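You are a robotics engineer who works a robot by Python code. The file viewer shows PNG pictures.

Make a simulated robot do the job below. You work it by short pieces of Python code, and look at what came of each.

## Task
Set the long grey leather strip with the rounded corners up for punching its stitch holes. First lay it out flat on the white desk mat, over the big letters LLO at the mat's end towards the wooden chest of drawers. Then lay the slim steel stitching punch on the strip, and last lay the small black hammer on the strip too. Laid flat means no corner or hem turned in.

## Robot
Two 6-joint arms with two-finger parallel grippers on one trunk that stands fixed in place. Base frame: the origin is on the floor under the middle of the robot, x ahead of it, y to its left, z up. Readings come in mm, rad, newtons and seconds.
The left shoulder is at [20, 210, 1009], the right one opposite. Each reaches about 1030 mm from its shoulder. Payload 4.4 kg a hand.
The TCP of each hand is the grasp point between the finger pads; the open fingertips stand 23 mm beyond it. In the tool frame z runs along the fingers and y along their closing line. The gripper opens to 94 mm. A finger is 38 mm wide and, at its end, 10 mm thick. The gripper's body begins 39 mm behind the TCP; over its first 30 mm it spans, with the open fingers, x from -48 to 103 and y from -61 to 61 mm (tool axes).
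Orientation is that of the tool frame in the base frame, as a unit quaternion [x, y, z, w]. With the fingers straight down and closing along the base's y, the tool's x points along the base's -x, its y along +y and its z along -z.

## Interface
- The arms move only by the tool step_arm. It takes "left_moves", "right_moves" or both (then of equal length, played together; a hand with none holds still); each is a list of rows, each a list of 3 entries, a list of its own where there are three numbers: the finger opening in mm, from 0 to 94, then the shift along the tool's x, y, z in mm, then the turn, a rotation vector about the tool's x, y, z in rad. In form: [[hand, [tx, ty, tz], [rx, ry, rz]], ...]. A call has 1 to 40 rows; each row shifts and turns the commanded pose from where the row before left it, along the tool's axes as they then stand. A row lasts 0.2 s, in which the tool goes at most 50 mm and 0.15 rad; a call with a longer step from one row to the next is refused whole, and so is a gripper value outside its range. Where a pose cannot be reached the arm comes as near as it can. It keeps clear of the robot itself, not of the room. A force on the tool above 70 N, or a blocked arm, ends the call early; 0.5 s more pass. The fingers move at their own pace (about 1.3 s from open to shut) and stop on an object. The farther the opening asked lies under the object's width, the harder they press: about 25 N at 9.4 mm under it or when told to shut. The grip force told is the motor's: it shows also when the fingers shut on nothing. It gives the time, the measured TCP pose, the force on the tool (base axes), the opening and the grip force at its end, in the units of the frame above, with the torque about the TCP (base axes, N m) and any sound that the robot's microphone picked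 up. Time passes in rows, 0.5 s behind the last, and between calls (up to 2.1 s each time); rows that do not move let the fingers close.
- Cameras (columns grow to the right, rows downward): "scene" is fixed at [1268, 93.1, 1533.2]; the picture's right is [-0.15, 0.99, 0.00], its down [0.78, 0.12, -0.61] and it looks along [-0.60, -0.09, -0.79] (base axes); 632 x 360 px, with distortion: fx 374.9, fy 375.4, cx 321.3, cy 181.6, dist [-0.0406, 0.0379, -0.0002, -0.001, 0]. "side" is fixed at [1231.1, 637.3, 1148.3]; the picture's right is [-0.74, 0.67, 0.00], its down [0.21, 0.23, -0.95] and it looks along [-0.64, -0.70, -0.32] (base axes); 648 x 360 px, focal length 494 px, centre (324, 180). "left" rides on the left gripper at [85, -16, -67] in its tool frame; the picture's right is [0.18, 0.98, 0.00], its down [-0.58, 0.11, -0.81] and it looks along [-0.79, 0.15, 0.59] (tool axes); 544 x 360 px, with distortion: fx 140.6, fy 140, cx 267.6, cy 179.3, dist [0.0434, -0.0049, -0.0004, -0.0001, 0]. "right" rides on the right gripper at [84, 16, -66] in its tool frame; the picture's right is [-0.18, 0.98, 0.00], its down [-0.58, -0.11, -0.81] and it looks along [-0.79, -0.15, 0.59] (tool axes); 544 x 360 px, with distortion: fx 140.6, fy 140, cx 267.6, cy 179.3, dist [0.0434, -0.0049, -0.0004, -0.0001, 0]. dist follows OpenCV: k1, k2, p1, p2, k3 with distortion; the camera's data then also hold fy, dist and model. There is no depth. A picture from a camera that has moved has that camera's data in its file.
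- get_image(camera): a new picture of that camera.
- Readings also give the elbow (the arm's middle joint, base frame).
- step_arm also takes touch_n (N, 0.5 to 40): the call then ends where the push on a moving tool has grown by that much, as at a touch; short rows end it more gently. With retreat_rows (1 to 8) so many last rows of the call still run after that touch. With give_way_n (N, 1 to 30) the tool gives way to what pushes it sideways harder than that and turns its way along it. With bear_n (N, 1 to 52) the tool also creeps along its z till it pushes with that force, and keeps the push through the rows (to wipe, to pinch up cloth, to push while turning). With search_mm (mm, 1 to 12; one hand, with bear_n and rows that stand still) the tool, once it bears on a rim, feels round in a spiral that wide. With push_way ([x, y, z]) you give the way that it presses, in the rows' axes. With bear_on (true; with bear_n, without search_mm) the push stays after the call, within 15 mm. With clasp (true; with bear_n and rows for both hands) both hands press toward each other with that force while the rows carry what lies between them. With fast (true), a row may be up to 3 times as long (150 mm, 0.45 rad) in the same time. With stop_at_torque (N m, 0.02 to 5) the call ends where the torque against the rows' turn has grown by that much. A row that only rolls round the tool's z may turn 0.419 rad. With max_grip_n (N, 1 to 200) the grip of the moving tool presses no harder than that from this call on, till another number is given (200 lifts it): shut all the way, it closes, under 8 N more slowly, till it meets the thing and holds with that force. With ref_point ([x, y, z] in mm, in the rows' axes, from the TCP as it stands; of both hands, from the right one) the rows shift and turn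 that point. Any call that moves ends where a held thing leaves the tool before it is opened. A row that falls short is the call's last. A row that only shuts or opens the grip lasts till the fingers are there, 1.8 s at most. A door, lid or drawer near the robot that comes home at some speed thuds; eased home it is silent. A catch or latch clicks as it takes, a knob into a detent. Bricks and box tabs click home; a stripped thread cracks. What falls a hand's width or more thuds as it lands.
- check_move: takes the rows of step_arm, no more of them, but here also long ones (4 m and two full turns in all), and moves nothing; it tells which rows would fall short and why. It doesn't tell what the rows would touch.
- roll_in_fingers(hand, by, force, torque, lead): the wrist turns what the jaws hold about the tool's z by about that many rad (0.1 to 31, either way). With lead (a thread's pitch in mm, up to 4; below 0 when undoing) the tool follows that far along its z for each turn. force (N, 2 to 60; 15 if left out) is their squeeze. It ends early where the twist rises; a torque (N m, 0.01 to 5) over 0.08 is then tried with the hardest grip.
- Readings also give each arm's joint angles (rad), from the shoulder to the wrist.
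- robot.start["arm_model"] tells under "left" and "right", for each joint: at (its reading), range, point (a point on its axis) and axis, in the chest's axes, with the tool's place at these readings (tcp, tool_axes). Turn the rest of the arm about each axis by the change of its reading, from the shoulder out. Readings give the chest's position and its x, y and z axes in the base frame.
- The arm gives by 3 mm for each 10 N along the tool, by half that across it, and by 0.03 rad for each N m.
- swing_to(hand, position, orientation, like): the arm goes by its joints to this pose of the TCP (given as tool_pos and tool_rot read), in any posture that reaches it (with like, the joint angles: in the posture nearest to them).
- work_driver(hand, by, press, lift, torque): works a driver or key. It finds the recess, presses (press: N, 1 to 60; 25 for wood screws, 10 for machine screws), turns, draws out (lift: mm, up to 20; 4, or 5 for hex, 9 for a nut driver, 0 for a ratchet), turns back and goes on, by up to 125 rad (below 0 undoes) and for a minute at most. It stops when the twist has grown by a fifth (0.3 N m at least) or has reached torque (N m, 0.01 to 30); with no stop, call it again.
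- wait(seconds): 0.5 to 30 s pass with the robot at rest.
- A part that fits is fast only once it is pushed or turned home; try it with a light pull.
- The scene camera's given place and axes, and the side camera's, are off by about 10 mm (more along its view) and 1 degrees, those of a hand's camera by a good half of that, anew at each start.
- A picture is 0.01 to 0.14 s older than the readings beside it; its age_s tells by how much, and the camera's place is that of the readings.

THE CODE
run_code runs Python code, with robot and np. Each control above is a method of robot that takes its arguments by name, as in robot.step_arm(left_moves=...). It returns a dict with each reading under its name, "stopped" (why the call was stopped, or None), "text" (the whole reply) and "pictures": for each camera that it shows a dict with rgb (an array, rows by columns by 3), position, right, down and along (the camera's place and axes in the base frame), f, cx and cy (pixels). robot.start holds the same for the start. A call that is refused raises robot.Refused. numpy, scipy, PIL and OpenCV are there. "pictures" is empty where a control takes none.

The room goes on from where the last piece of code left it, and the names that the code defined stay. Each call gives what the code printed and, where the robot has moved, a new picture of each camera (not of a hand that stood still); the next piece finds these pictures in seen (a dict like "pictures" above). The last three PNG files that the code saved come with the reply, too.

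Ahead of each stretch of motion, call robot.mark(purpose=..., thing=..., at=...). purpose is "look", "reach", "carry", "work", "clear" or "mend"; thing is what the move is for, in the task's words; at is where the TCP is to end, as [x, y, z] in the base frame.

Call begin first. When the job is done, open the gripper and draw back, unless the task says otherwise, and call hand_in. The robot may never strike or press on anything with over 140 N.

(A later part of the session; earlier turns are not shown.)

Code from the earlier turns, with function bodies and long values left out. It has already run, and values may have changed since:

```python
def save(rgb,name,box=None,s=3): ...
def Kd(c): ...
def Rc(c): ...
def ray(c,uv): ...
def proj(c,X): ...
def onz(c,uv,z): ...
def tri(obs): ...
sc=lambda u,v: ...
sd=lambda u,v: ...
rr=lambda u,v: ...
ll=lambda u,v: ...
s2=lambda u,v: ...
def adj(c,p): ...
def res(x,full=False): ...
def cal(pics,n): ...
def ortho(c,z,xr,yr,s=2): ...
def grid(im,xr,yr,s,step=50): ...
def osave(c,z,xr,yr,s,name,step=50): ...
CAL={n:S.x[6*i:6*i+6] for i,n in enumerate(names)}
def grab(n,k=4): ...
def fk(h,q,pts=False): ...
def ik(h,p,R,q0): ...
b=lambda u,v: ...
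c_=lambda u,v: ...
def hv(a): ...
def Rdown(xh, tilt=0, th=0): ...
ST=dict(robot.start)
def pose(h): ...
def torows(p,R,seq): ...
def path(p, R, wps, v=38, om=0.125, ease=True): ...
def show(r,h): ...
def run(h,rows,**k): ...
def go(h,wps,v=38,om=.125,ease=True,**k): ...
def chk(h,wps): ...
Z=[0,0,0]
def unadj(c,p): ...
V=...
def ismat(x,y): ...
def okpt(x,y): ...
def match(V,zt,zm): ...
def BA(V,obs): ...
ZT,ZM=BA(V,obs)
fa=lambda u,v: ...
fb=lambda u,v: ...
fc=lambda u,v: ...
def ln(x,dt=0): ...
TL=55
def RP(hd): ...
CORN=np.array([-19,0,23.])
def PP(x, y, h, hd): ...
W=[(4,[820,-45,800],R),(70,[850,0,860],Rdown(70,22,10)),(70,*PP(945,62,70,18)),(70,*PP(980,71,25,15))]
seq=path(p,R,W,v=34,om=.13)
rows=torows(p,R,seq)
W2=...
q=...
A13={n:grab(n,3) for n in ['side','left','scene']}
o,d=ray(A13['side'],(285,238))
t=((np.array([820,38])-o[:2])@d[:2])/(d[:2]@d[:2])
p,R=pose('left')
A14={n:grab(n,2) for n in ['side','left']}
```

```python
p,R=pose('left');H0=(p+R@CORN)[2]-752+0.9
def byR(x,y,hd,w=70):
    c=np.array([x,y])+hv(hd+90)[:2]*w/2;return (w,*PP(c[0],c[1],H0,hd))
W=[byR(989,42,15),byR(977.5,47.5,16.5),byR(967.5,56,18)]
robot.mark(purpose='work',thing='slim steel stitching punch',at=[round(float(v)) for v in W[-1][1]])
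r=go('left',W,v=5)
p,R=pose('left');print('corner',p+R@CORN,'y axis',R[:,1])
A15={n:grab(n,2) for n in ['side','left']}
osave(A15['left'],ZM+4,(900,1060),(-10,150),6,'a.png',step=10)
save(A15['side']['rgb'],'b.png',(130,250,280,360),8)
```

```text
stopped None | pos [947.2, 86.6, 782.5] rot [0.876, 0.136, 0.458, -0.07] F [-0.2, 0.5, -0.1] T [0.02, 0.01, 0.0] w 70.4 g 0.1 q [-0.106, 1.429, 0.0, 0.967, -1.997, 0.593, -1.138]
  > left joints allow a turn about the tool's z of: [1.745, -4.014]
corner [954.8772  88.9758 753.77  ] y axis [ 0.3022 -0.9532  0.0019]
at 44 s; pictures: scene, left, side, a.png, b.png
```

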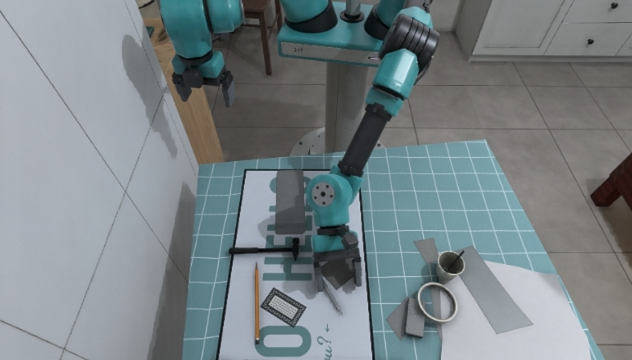

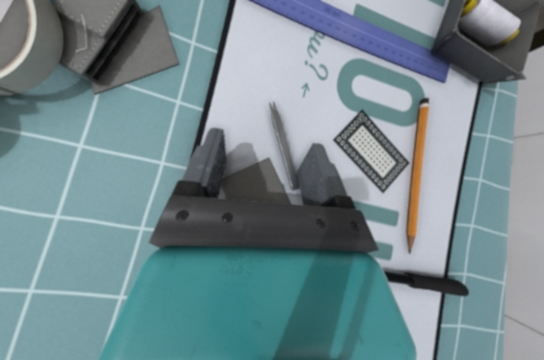

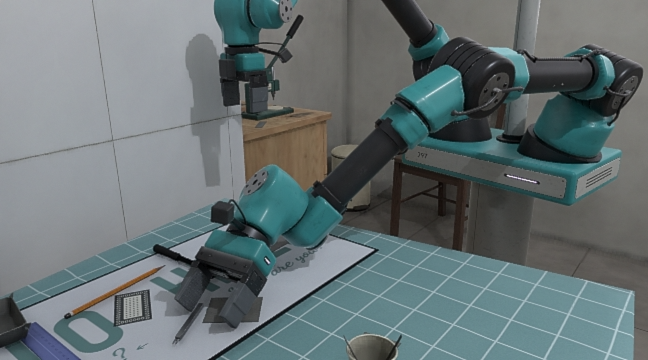

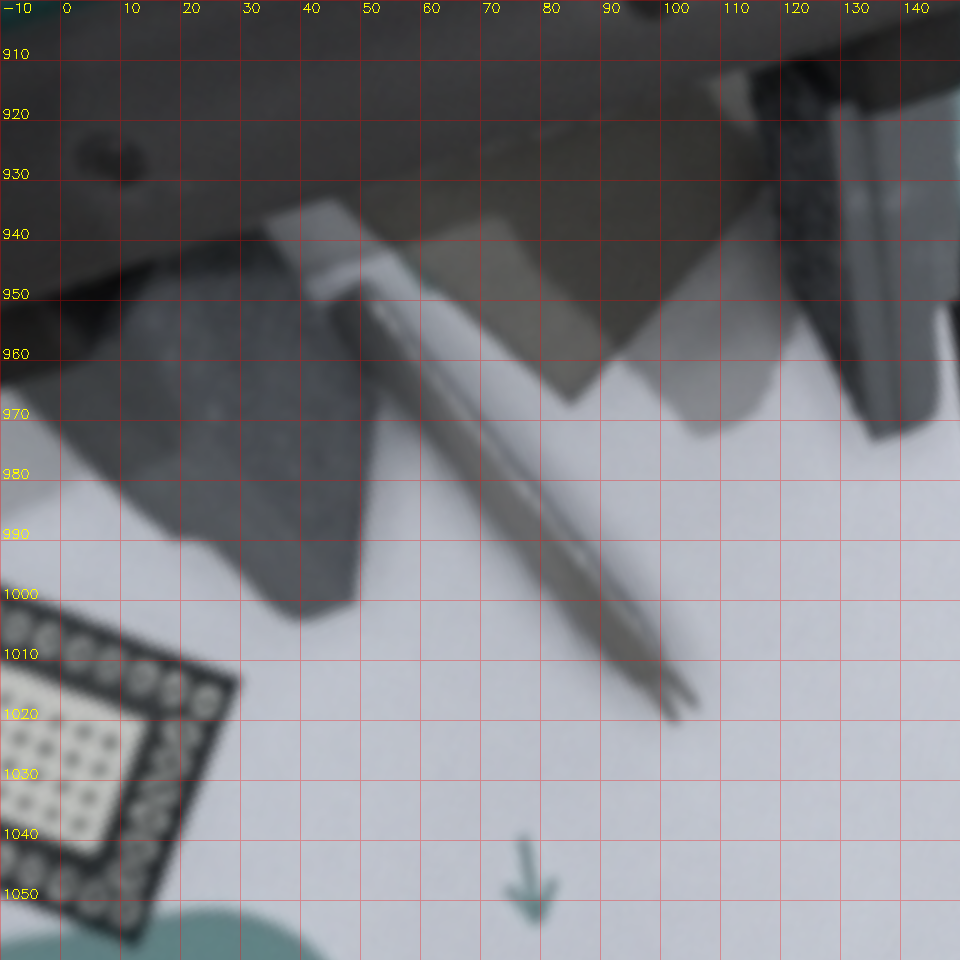

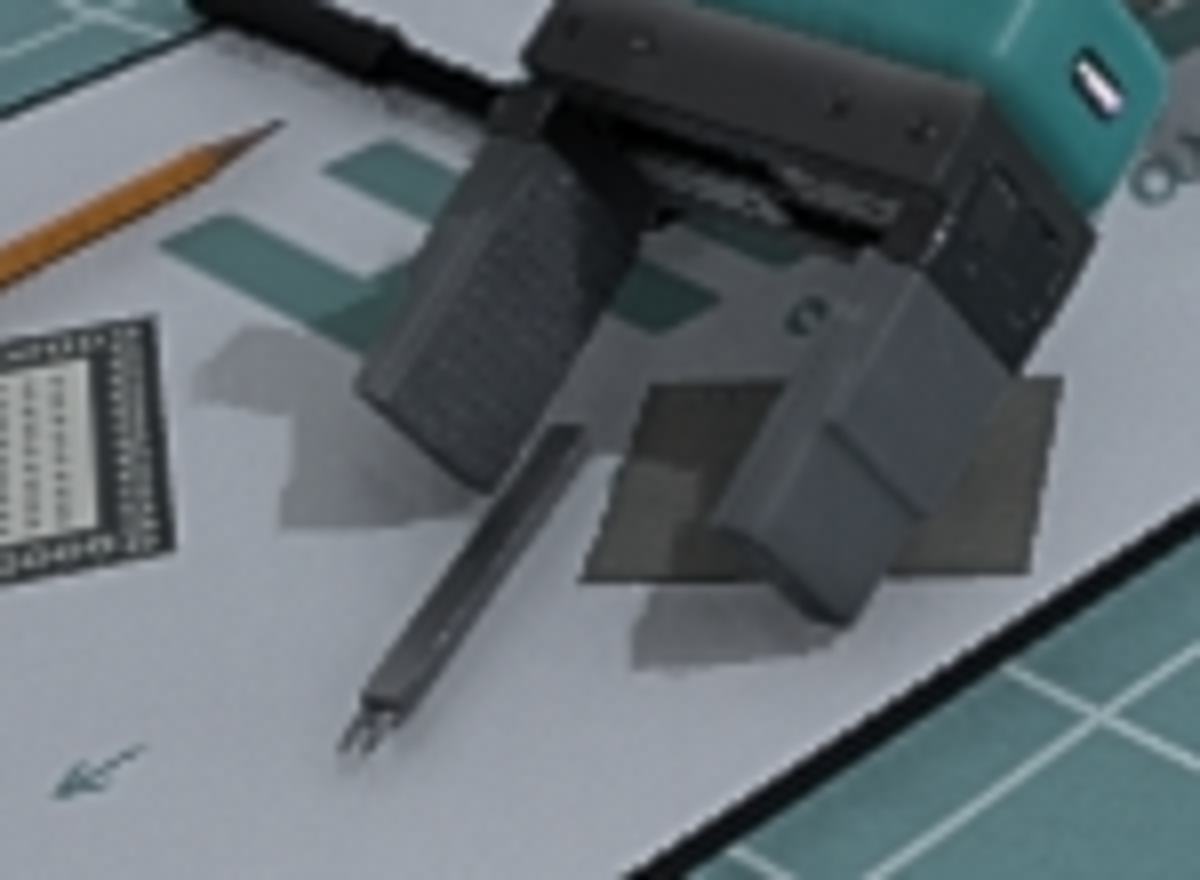

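```python
p,R=pose('left');H1=(p+R@CORN)[2]-752-0.1
tp,tR=PP(989,65,H1,18)
robot.mark(purpose='reach',thing='slim steel stitching punch',at=[round(float(v)) for v in tp])
seq=path(p,R,[(70,tp,tR)],v=9)
seq=[(w,a,b_) for (_,a,b_),w in zip(seq,[70]*(len(seq)-3)+[62,54,46])]+[(w,tp,tR) for w in (38,31,25,20,16,12)]
r=run('left',torows(p,R,seq))
p,R=pose('left');print('corner',p+R@CORN,'y axis',R[:,1])
A16={n:grab(n,2) for n in ['side','left']}
osave(A16['left'],ZM+4,(900,1060),(-10,150),6,'a.png',step=10)
save(A16['side']['rgb'],'b.png',(110,250,260,360),8)
```

```text
stopped None | pos [982.8, 62.7, 781.4] rot [0.877, 0.138, 0.455, -0.074] F [-0.4, -0.1, 0.5] T [0.0, 0.01, 0.0] w 12.1 g 0.0 q [-0.173, 1.688, 0.0, 0.403, -1.484, 0.6, -1.7]
  > left joints allow a turn about the tool's z of: [1.396, -4.712]
corner [990.2586  65.2524 752.6276] y axis [ 0.3092 -0.951  -0.0042]
at 48 s; pictures: scene, left, side, a.png, b.png
```

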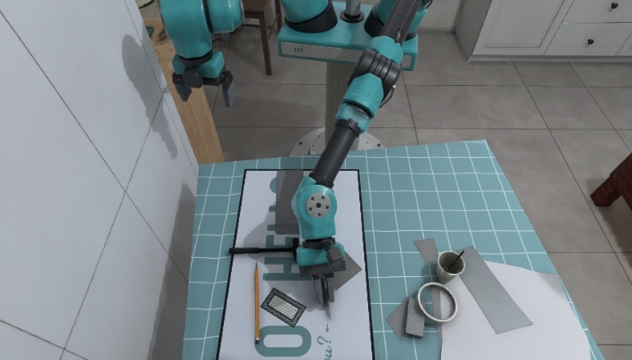

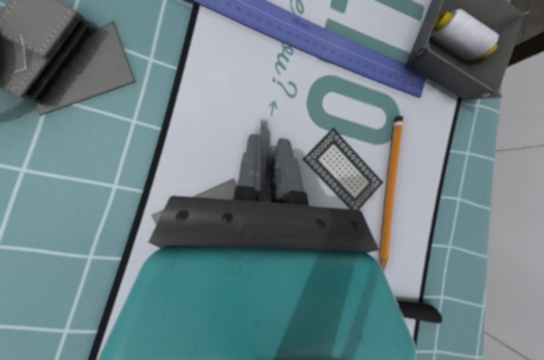

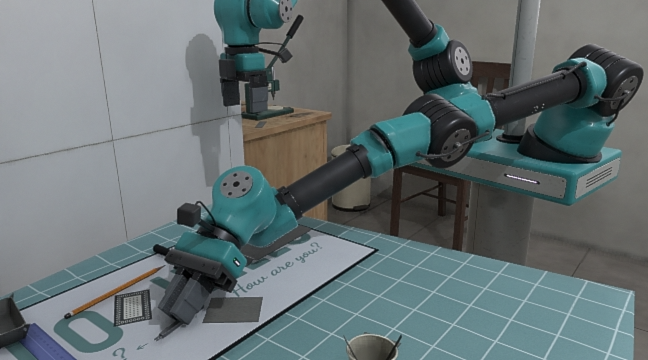

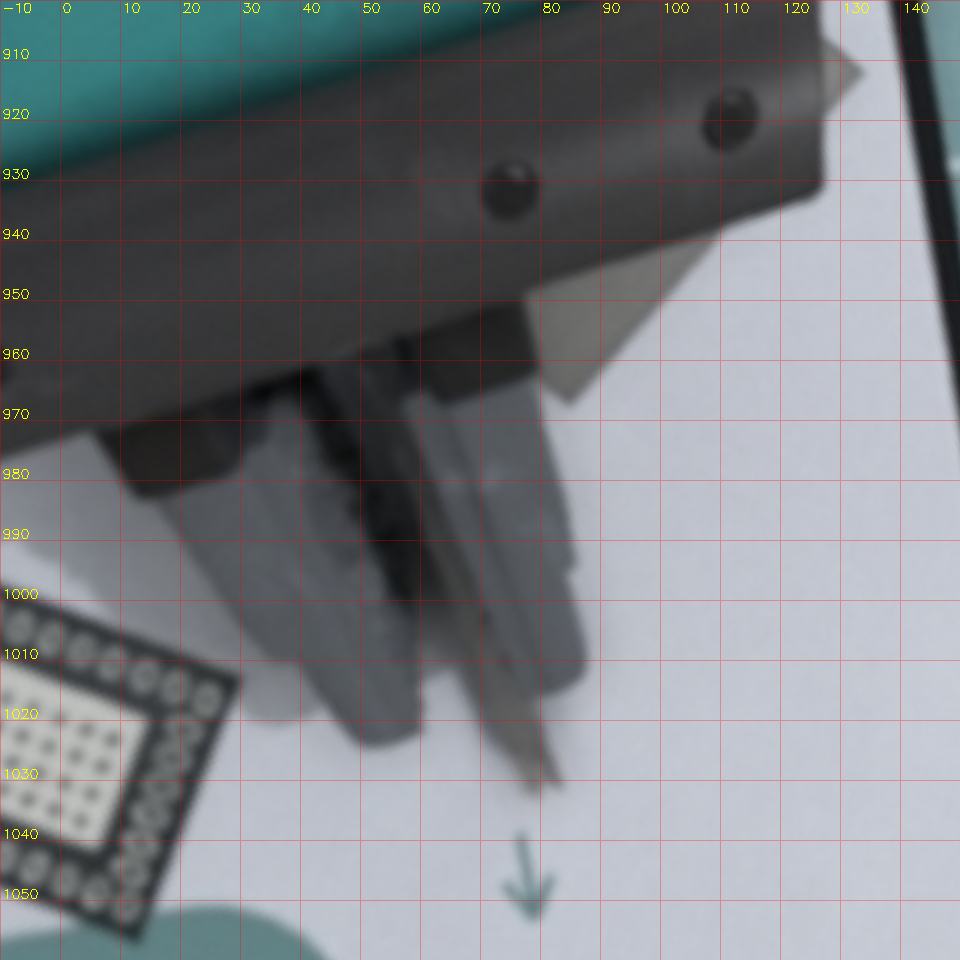

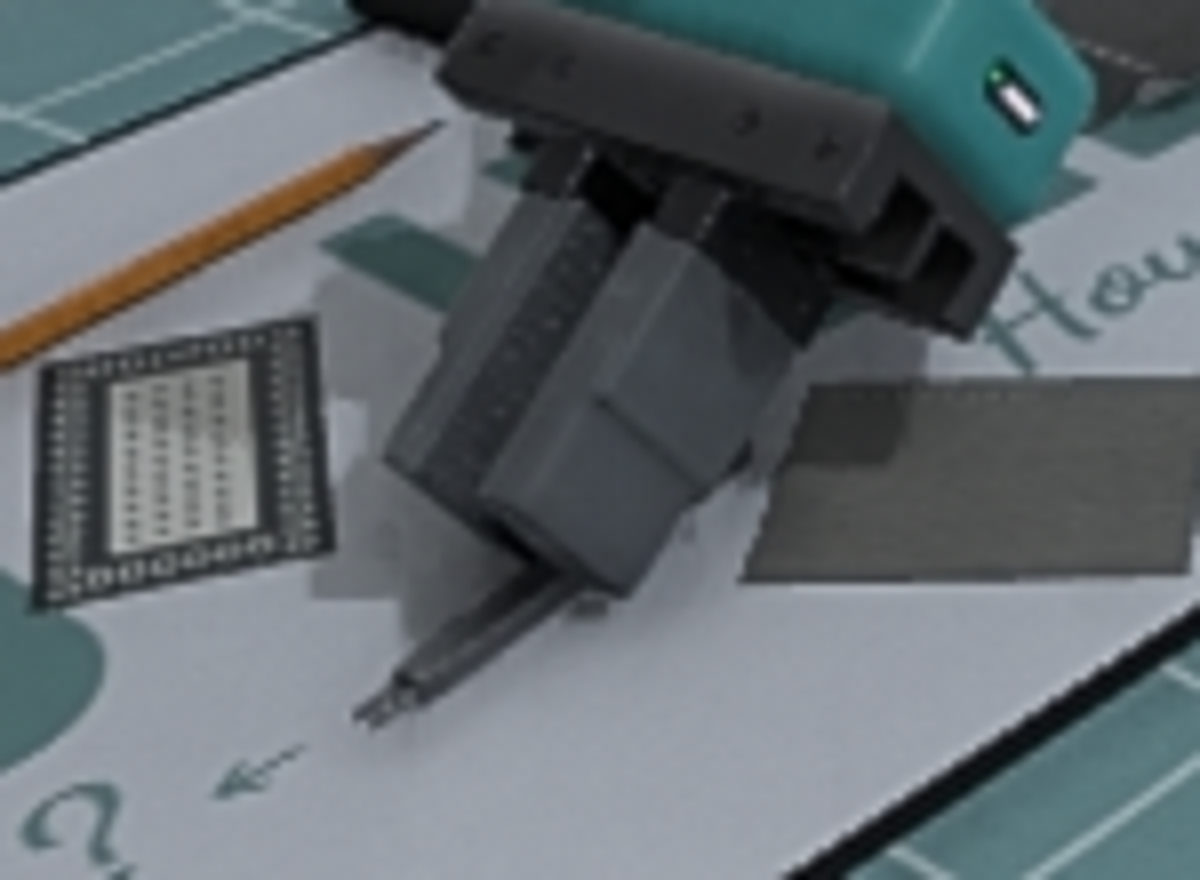

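```python
r=run('left',[[0,Z,Z]])
p,R=pose('left');print('corner',p+R@CORN);GZ=(p+R@CORN)[2]
if r['left_width']>3:
    robot.mark(purpose='carry',thing='slim steel stitching punch',at=[714,-45,783])
    r=go('left',[(0,*PP(987,64,14,18)),(0,*PP(968,57,50,17.5))],v=14)
A17={n:grab(n,2) for n in ['side','left','scene']}
save(A17['left']['rgb'],'a.png',(180,80,360,220),6)
save(A17['side']['rgb'],'b.png',(110,230,280,360),7)
osave(A15['left'] if False else A13['scene'],ZM+1,(620,950),(-200,50),4,'c.png')
```

```text
stopped None | pos [982.8, 62.7, 781.4] rot [0.877, 0.138, 0.455, -0.074] F [-0.5, 0.0, 0.8] T [0.01, -0.03, 0.0] w 6.7 g 25.1 q [-0.173, 1.688, 0.0, 0.403, -1.484, 0.6, -1.7]
  > left joints allow a turn about the tool's z of: [1.396, -4.712]
corner [990.2586  65.2524 752.6276]
stopped None | pos [959.7, 55.4, 831.4] rot [0.876, 0.137, 0.458, -0.071] F [0.3, -0.2, 0.2] T [0.02, 0.0, -0.01] w 6.7 g 25.1 q [-0.178, 1.424, 0.0, 0.883, -1.801, 0.614, -1.312]
  > left joints allow a turn about the tool's z of: [1.571, -4.189]
at 50 s; pictures: scene, left, side, a.png, b.png, c.png
```

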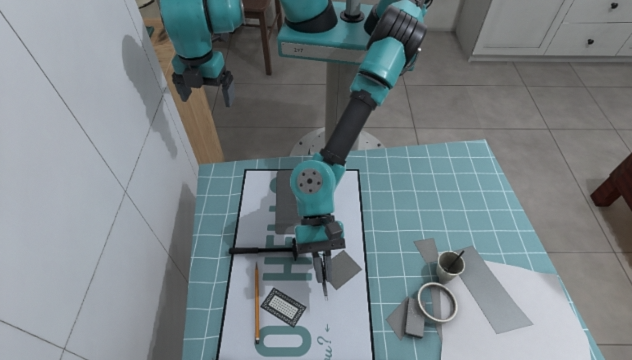

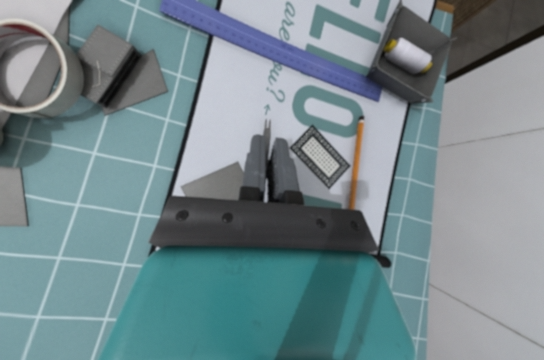

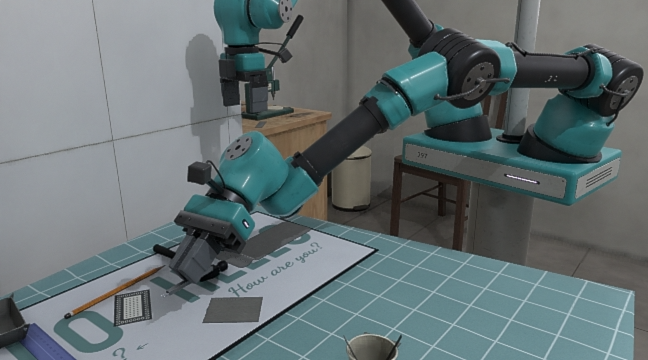

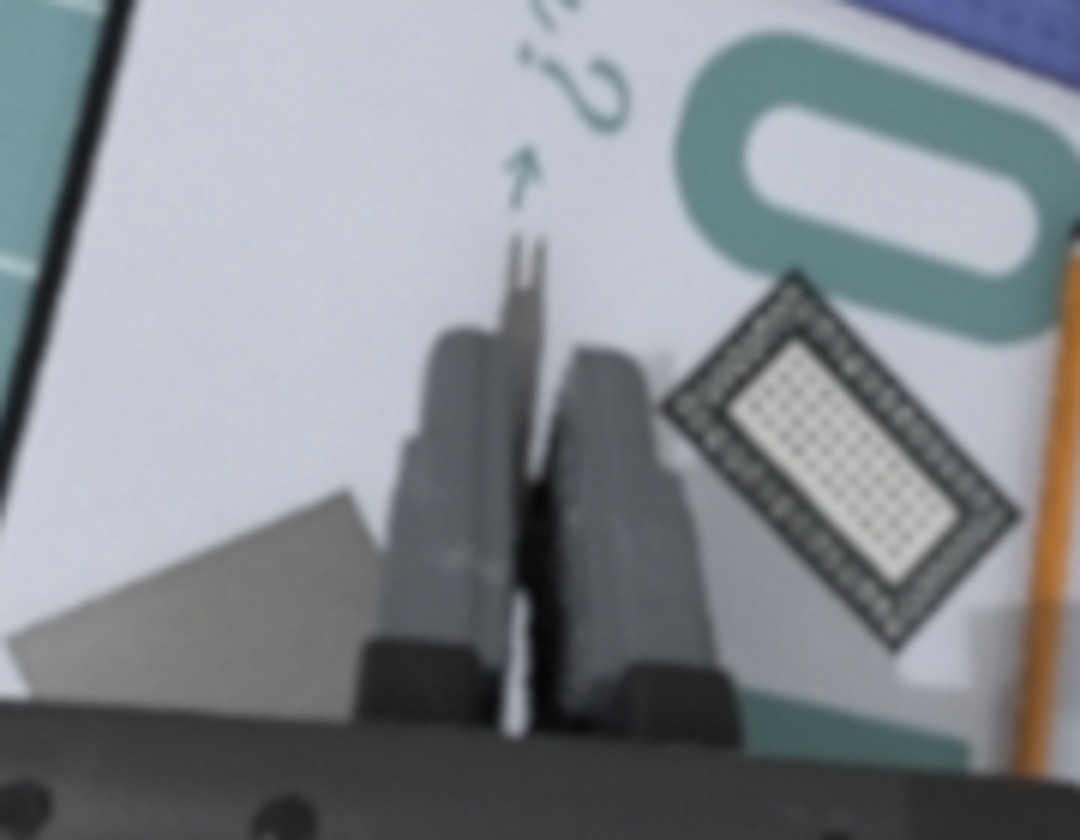

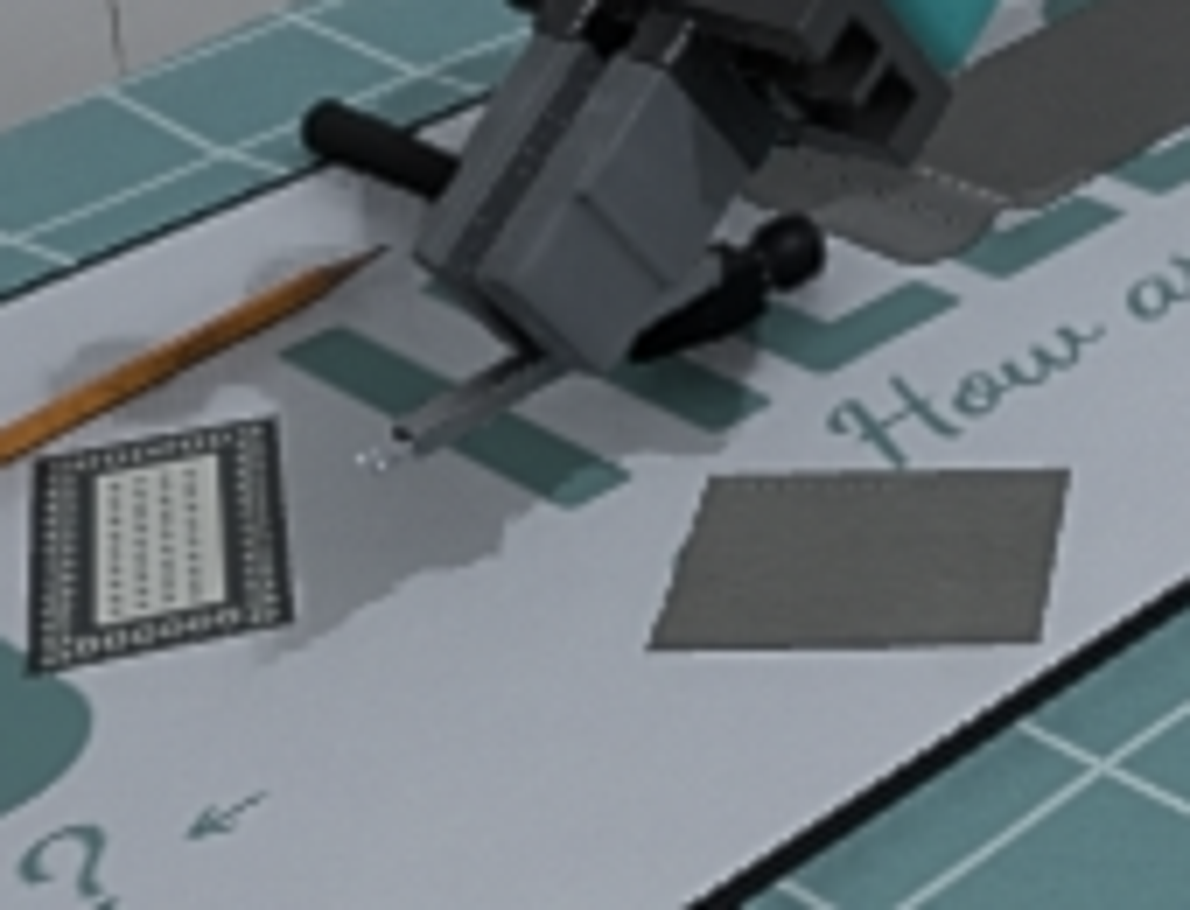

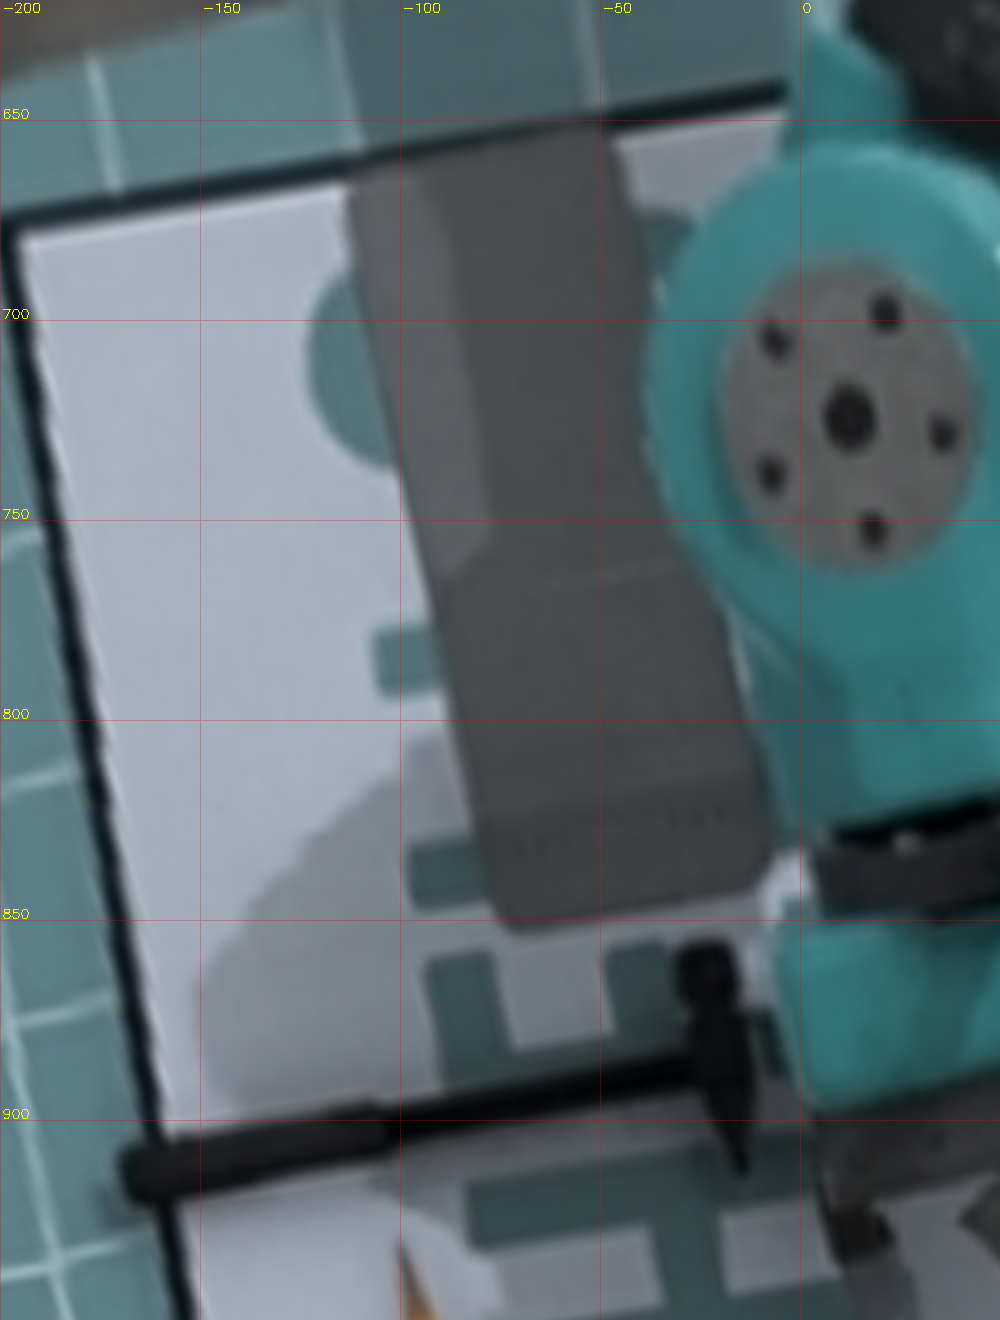

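```python
p,R=pose('left')
W=[(0,*PP(850,2,60,14.5)),(0,*PP(735,-44,45,11.7)),(0,*PP(719,-49.5,14,11.7))]
rows=torows(p,R,path(p,R,W,v=26));t=robot.check_move(left_moves=rows)['text'];print(t)
if 'every row' in t:
    r=run('left',rows)
    p,R=pose('left');print('corner',p+R@CORN)
    A18={n:grab(n,2) for n in ['side','left','scene']}
    osave(A18['left'],ZM+1,(640,960),(-200,50),4,'a.png')
    save(A18['side']['rgb'],'b.png',(180,150,400,290),6)
    osave(A18['scene'],ZM+1,(640,960),(-200,50),4,'c.png')
```

```text
every row is in reach
stopped None | pos [711.8, -52.4, 794.8] rot [0.883, 0.092, 0.459, -0.046] F [0.5, -0.4, -0.5] T [-0.02, 0.03, 0.0] w 6.7 g 25.4 q [-0.321, 1.166, 0.0, 1.815, -2.337, 0.949, -0.522]
  > left joints allow a turn about the tool's z of: [2.443, -3.491]
corner [719.5511 -50.8752 766.032 ]
at 53 s; pictures: scene, left, side, a.png, b.png, c.png
```

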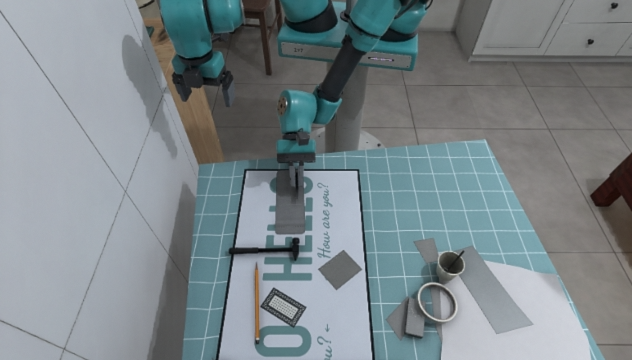

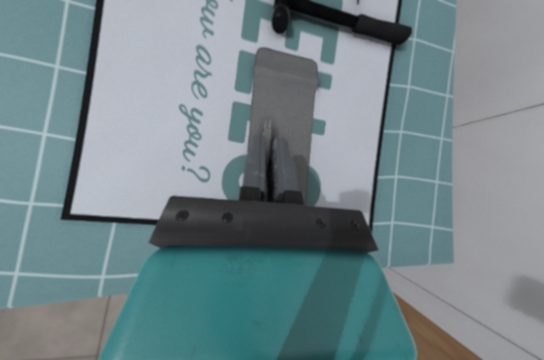

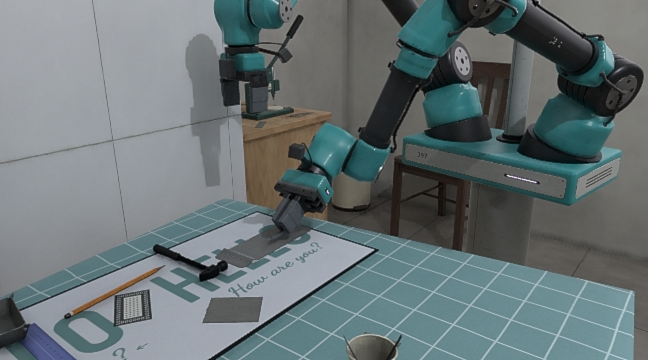

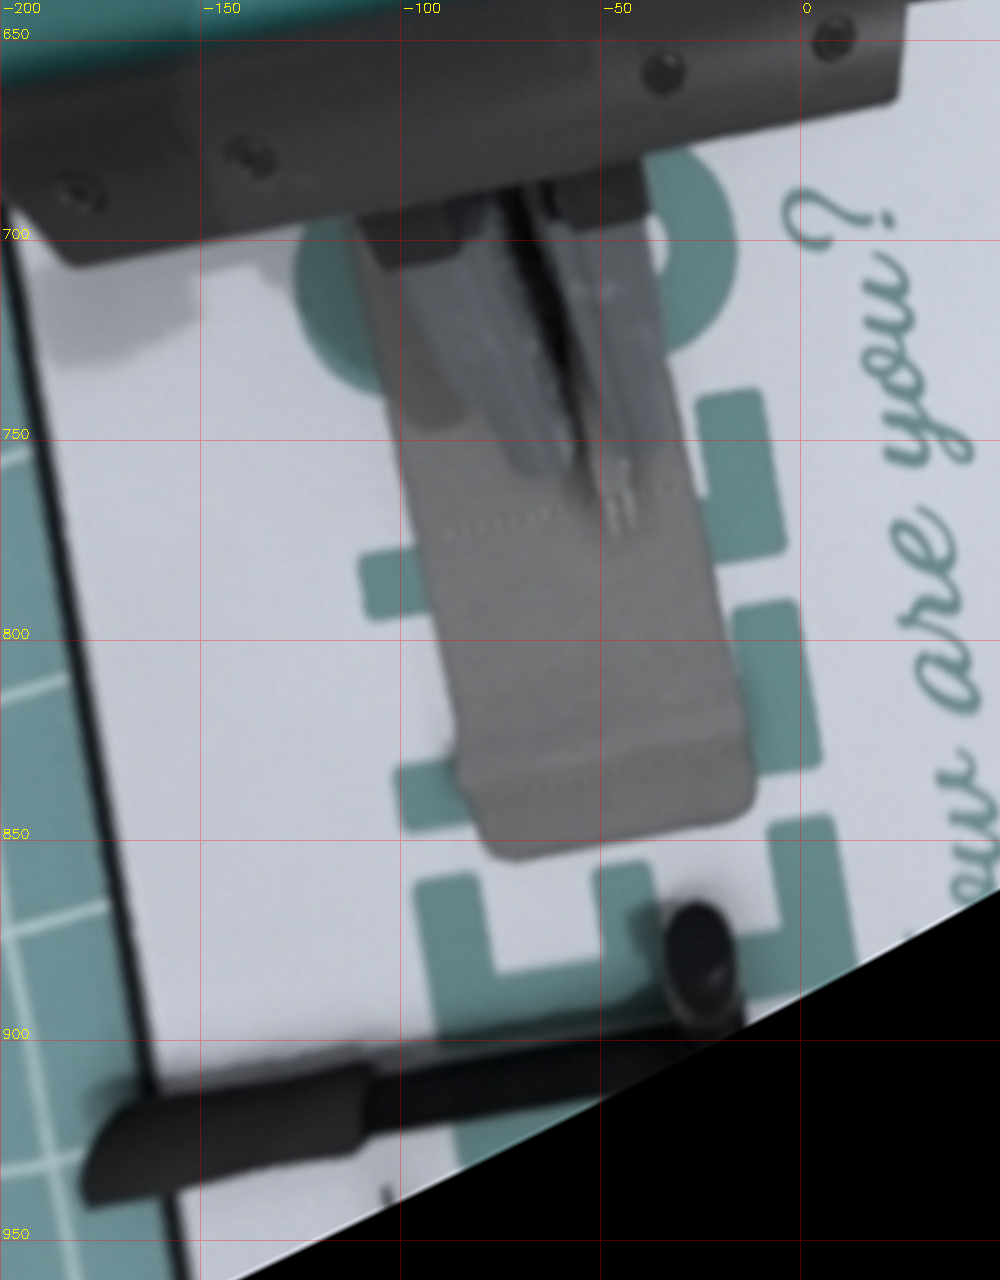

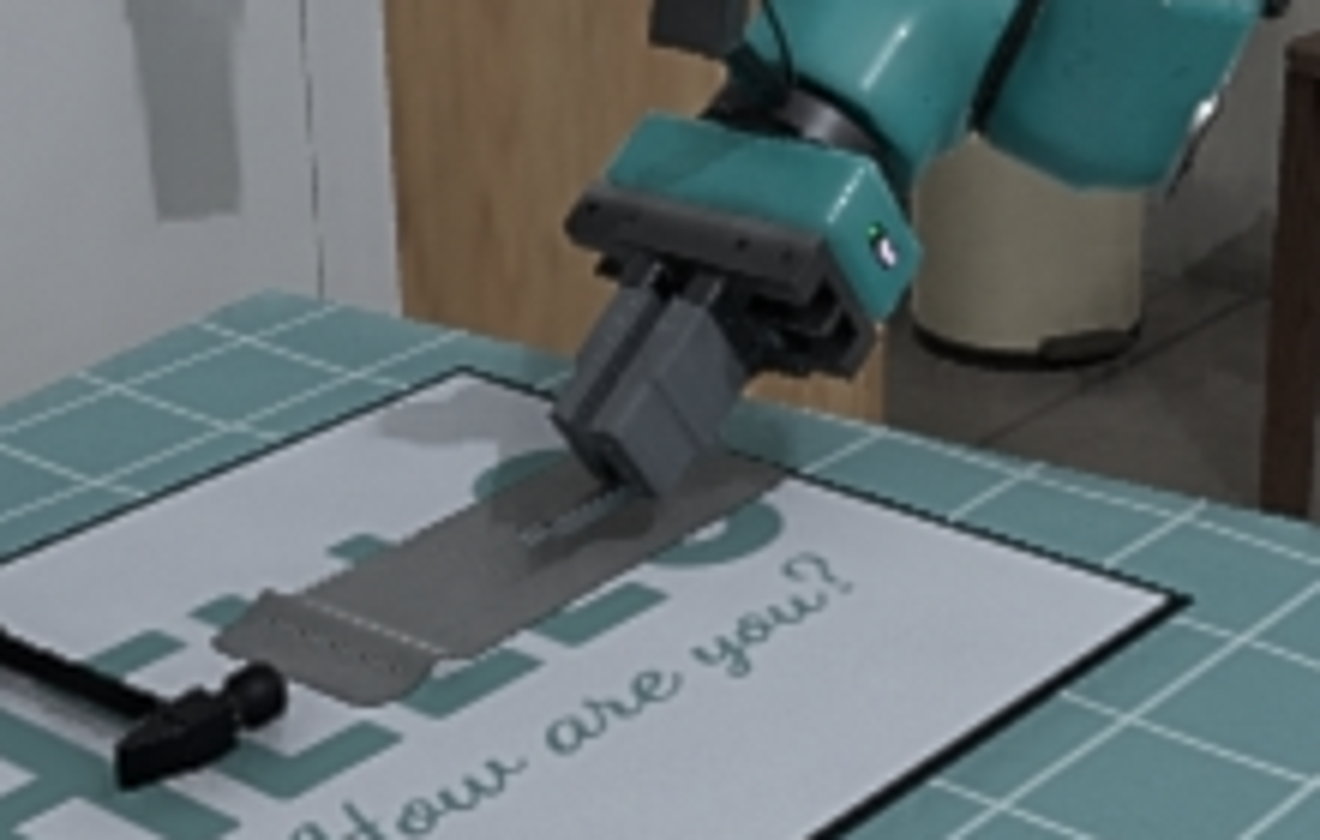

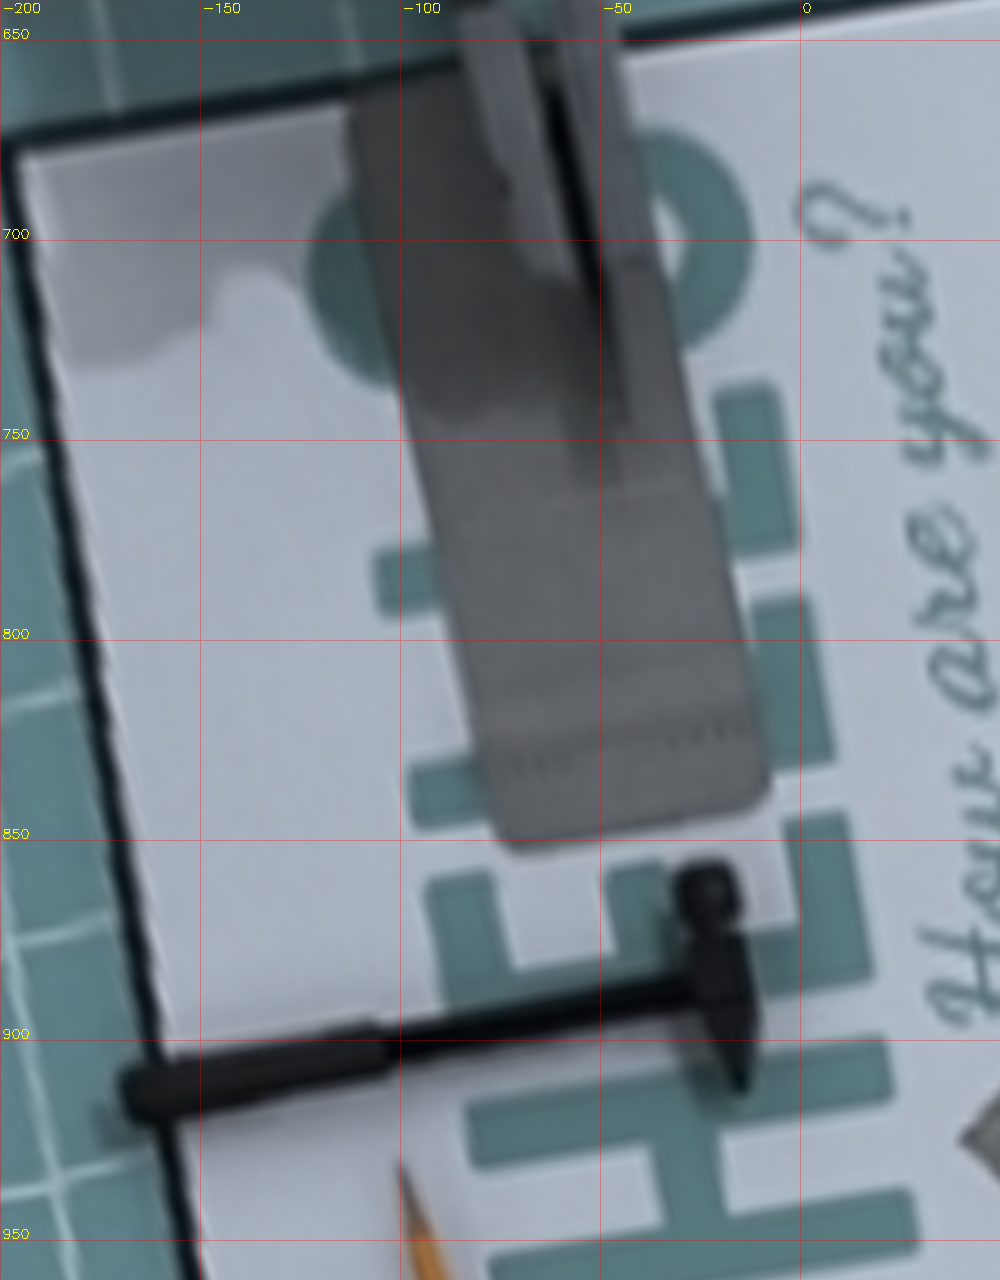

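```python
r=go('left',[(0,*PP(719.5,-51,-1.5,11.7))],v=2.5,ease=False,touch_n=1.8)
p,R=pose('left');print('corner',p+R@CORN)
A19={n:grab(n,2) for n in ['side','left']}
save(A19['side']['rgb'],'b.png',(200,170,360,280),8)
# hammer plan (no motion)
cs,cd=adj(V[0][1],CAL['scene']),adj(V[1][1],CAL['side'])
for nm,p1,p2 in [('ball',(683,143),(835,320)),('peen top',(679,312),(628,400)),('handle end',(92,235),(236,163)),('grip start',(343,226),(432,243)),('neck',(648,219),(690,342))]:
    print(nm,*tri([(cs,b(*p1)),(cd,c_(*p2))]))
for xh in [101,-79]:
  for tl in [12,14,16,18]:
    R_=Rdown(xh,tl,11);tcp=np.array([897,-56,756])-R_@np.array([0,0,23])
    qq,er=ik('right',tcp,R_,[0.1,1.3,0,.9,-.3,1,ST['right_joint angles'][6]+(1.4 if xh>0 else -1.7)]);print(xh,tl,tcp.round(),qq.round(2),round(er,1))
```

```text
stopped stopped in row 7 (left hand): the force on the tool changed by as much as was asked; the commanded pose now lies on the row's line, as far along as the tool got | pos [711.9, -51.6, 783.2] rot [0.883, 0.091, 0.459, -0.045] F [-0.4, -0.8, 0.7] T [-0.02, 0.01, -0.01] w 6.7 g 25.1 q [-0.312, 1.189, 0.0, 1.805, -2.351, 0.956, -0.511]
  > left joints allow a turn about the tool's z of: [2.443, -3.491]
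  > stopped in row 7 (left hand): the force on the tool changed by as much as was asked; the commanded pose now lies on the row's line, as far along as the tool got
corner [719.6578 -50.1203 754.4315]
ball [867.6841 -22.0432 761.3563] [array([ 0. , -0.1]), array([-0.1,  0.1])]
peen top [915.3401 -12.7483 766.1594] [array([ 0.2, -0.5]), array([-0.7,  0.5])]
handle end [ 917.1636 -164.7133  758.9008] [array([ 0., -0.]), array([-0.,  0.])]
grip start [ 905.8277 -102.2789  760.9848] [array([-0.1,  0.3]), array([ 0.3, -0.2])]
neck [893.6743 -25.9744 765.6147] [array([-0.2,  0.4]), array([ 0.5, -0.3])]
101 12 [892. -57. 778.] [-0.22  1.6   0.    0.27 -0.38  1.15  1.7 ] 2.4
101 14 [892. -57. 778.] [-0.22  1.52  0.    0.47 -0.41  1.01  1.75] 0.0
101 16 [891. -57. 778.] [-0.21  1.47  0.    0.6  -0.44  0.9   1.79] 0.0
101 18 [890. -57. 778.] [-0.21  1.43  0.    0.7  -0.47  0.82  1.83] 0.0
-79 12 [892. -57. 778.] [-0.22  1.6   0.    0.27 -0.38  1.15 -1.45] 2.4
-79 14 [892. -57. 778.] [-0.22  1.52  0.    0.47 -0.41  1.01 -1.4 ] 0.0
-79 16 [891. -57. 778.] [-0.22  1.47  0.    0.6  -0.44  0.9  -1.35] 0.0
-79 18 [890. -57. 778.] [-0.21  1.43  0.    0.7  -0.47  0.82 -1.31] 0.0
at 55 s; pictures: scene, left, side, b.png
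```

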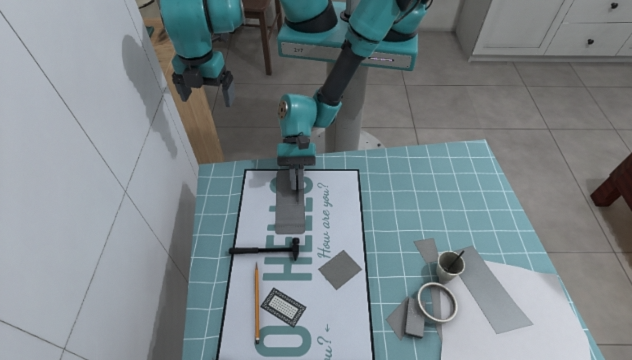

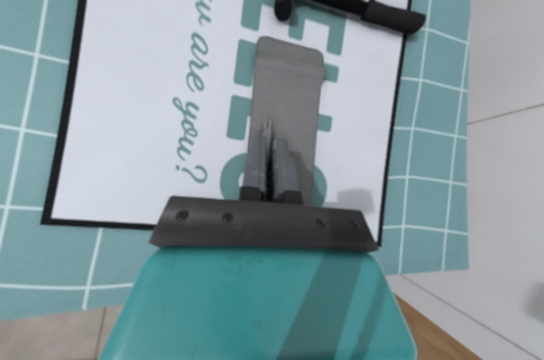

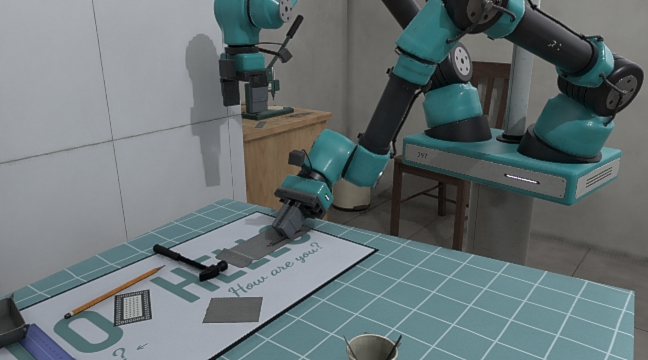

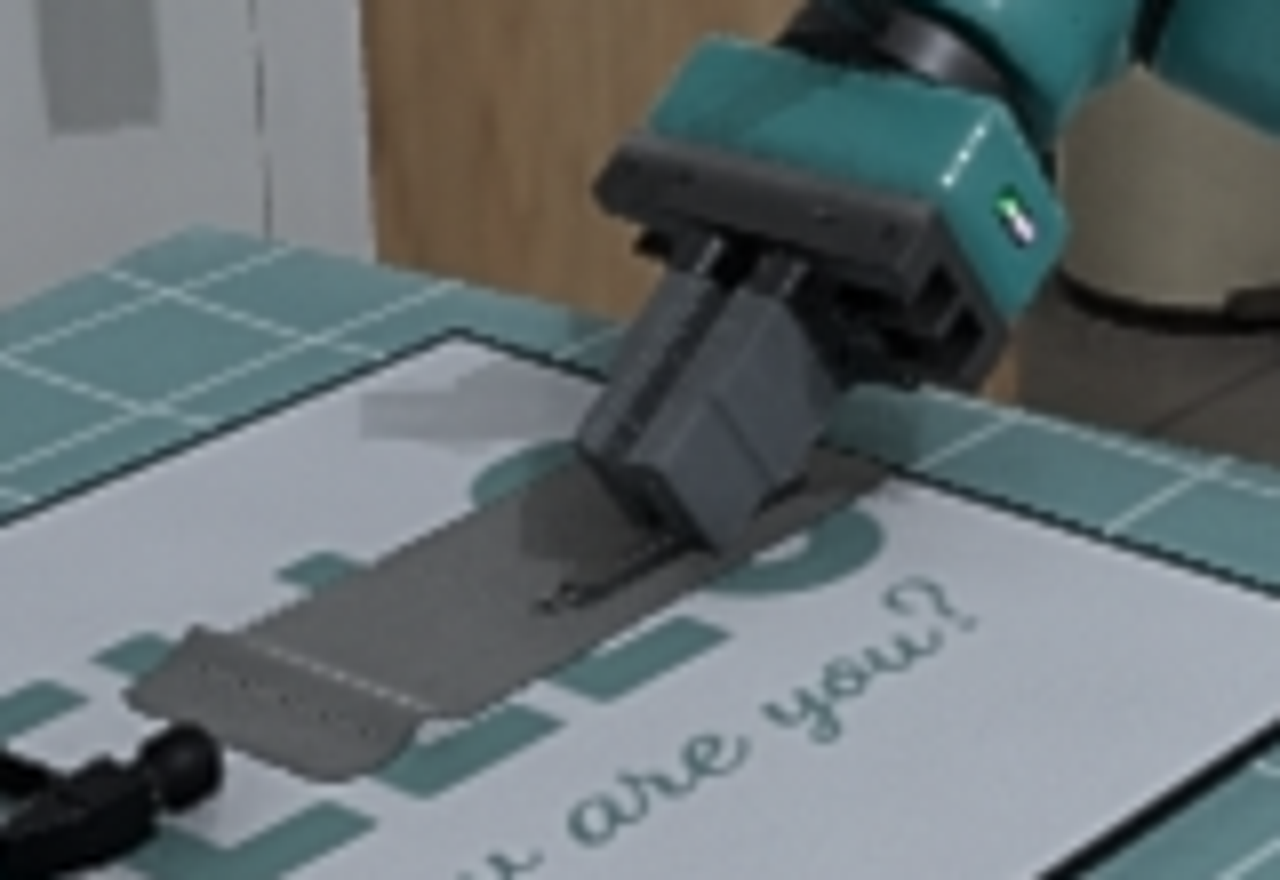

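```python
robot.mark(purpose='clear',thing='slim steel stitching punch',at=[680,230,930])
p,R=pose('left')
seq=[(16,p+[0,0,.4],R),(16,p+[0,0,.8],R),(16,p+[0,0,1.2],R),(16,p+[0,0,6],R)]
seq+=path(seq[-1][1],R,[(16,p+[-3,0,40],R),(40,[695,70,895],RP(8)),(40,[680,230,930],RP(4))],v=36)
rows=torows(p,R,seq);t=robot.check_move(left_moves=rows)['text'];print(t)
if 'every row' in t:
    r=run('left',rows)
    A20={n:grab(n,3) for n in ['side','scene']}
    save(A20['side']['rgb'],'b.png',(140,190,360,300),6)
    osave(A20['scene'],ZM+3,(620,960),(-200,50),4,'c.png')
    TIP=np.array([0,0,23.])
    RH=Rdown(280.3,14.5,10.3)
    G=np.array([898.5,-62.3,761.])
    def HP(back): return G-RH[:,2]*(23-4.5+back)
    WH=[(60,[730,-170,950],Rdown(212,5,10.3)),(26,HP(85)+[-12,-8,0],Rdown(272,13.5,10.3)),(26,HP(38),RH)]
    p,R=pose('right');rowsH=torows(p,R,path(p,R,WH,v=36));print(len(rowsH),robot.check_move(right_moves=rowsH)['text'])
    RH2=Rdown(191.7,14.5,-78.3)
    chk('right',WH+[(26,HP(0),RH),(0,HP(0)+[-8,0,45],RH),(0,[785,-55,825],RH2),(0,[778,-55,780],RH2)])
```

```text
every row is in reach
stopped None | pos [680.9, 227.4, 932.3] rot [0.888, 0.032, 0.459, -0.024] F [0.4, 0.4, 0.3] T [-0.02, 0.02, 0.01] w 40.1 g 0.1 q [0.124, 0.656, 0.0, 2.1, -2.868, 0.651, -0.546]
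  > left joints allow a turn about the tool's z of: [0.0, 0.0]
16 every row is in reach
every row is in reach
at 59 s; pictures: scene, left, side, b.png, c.png
```

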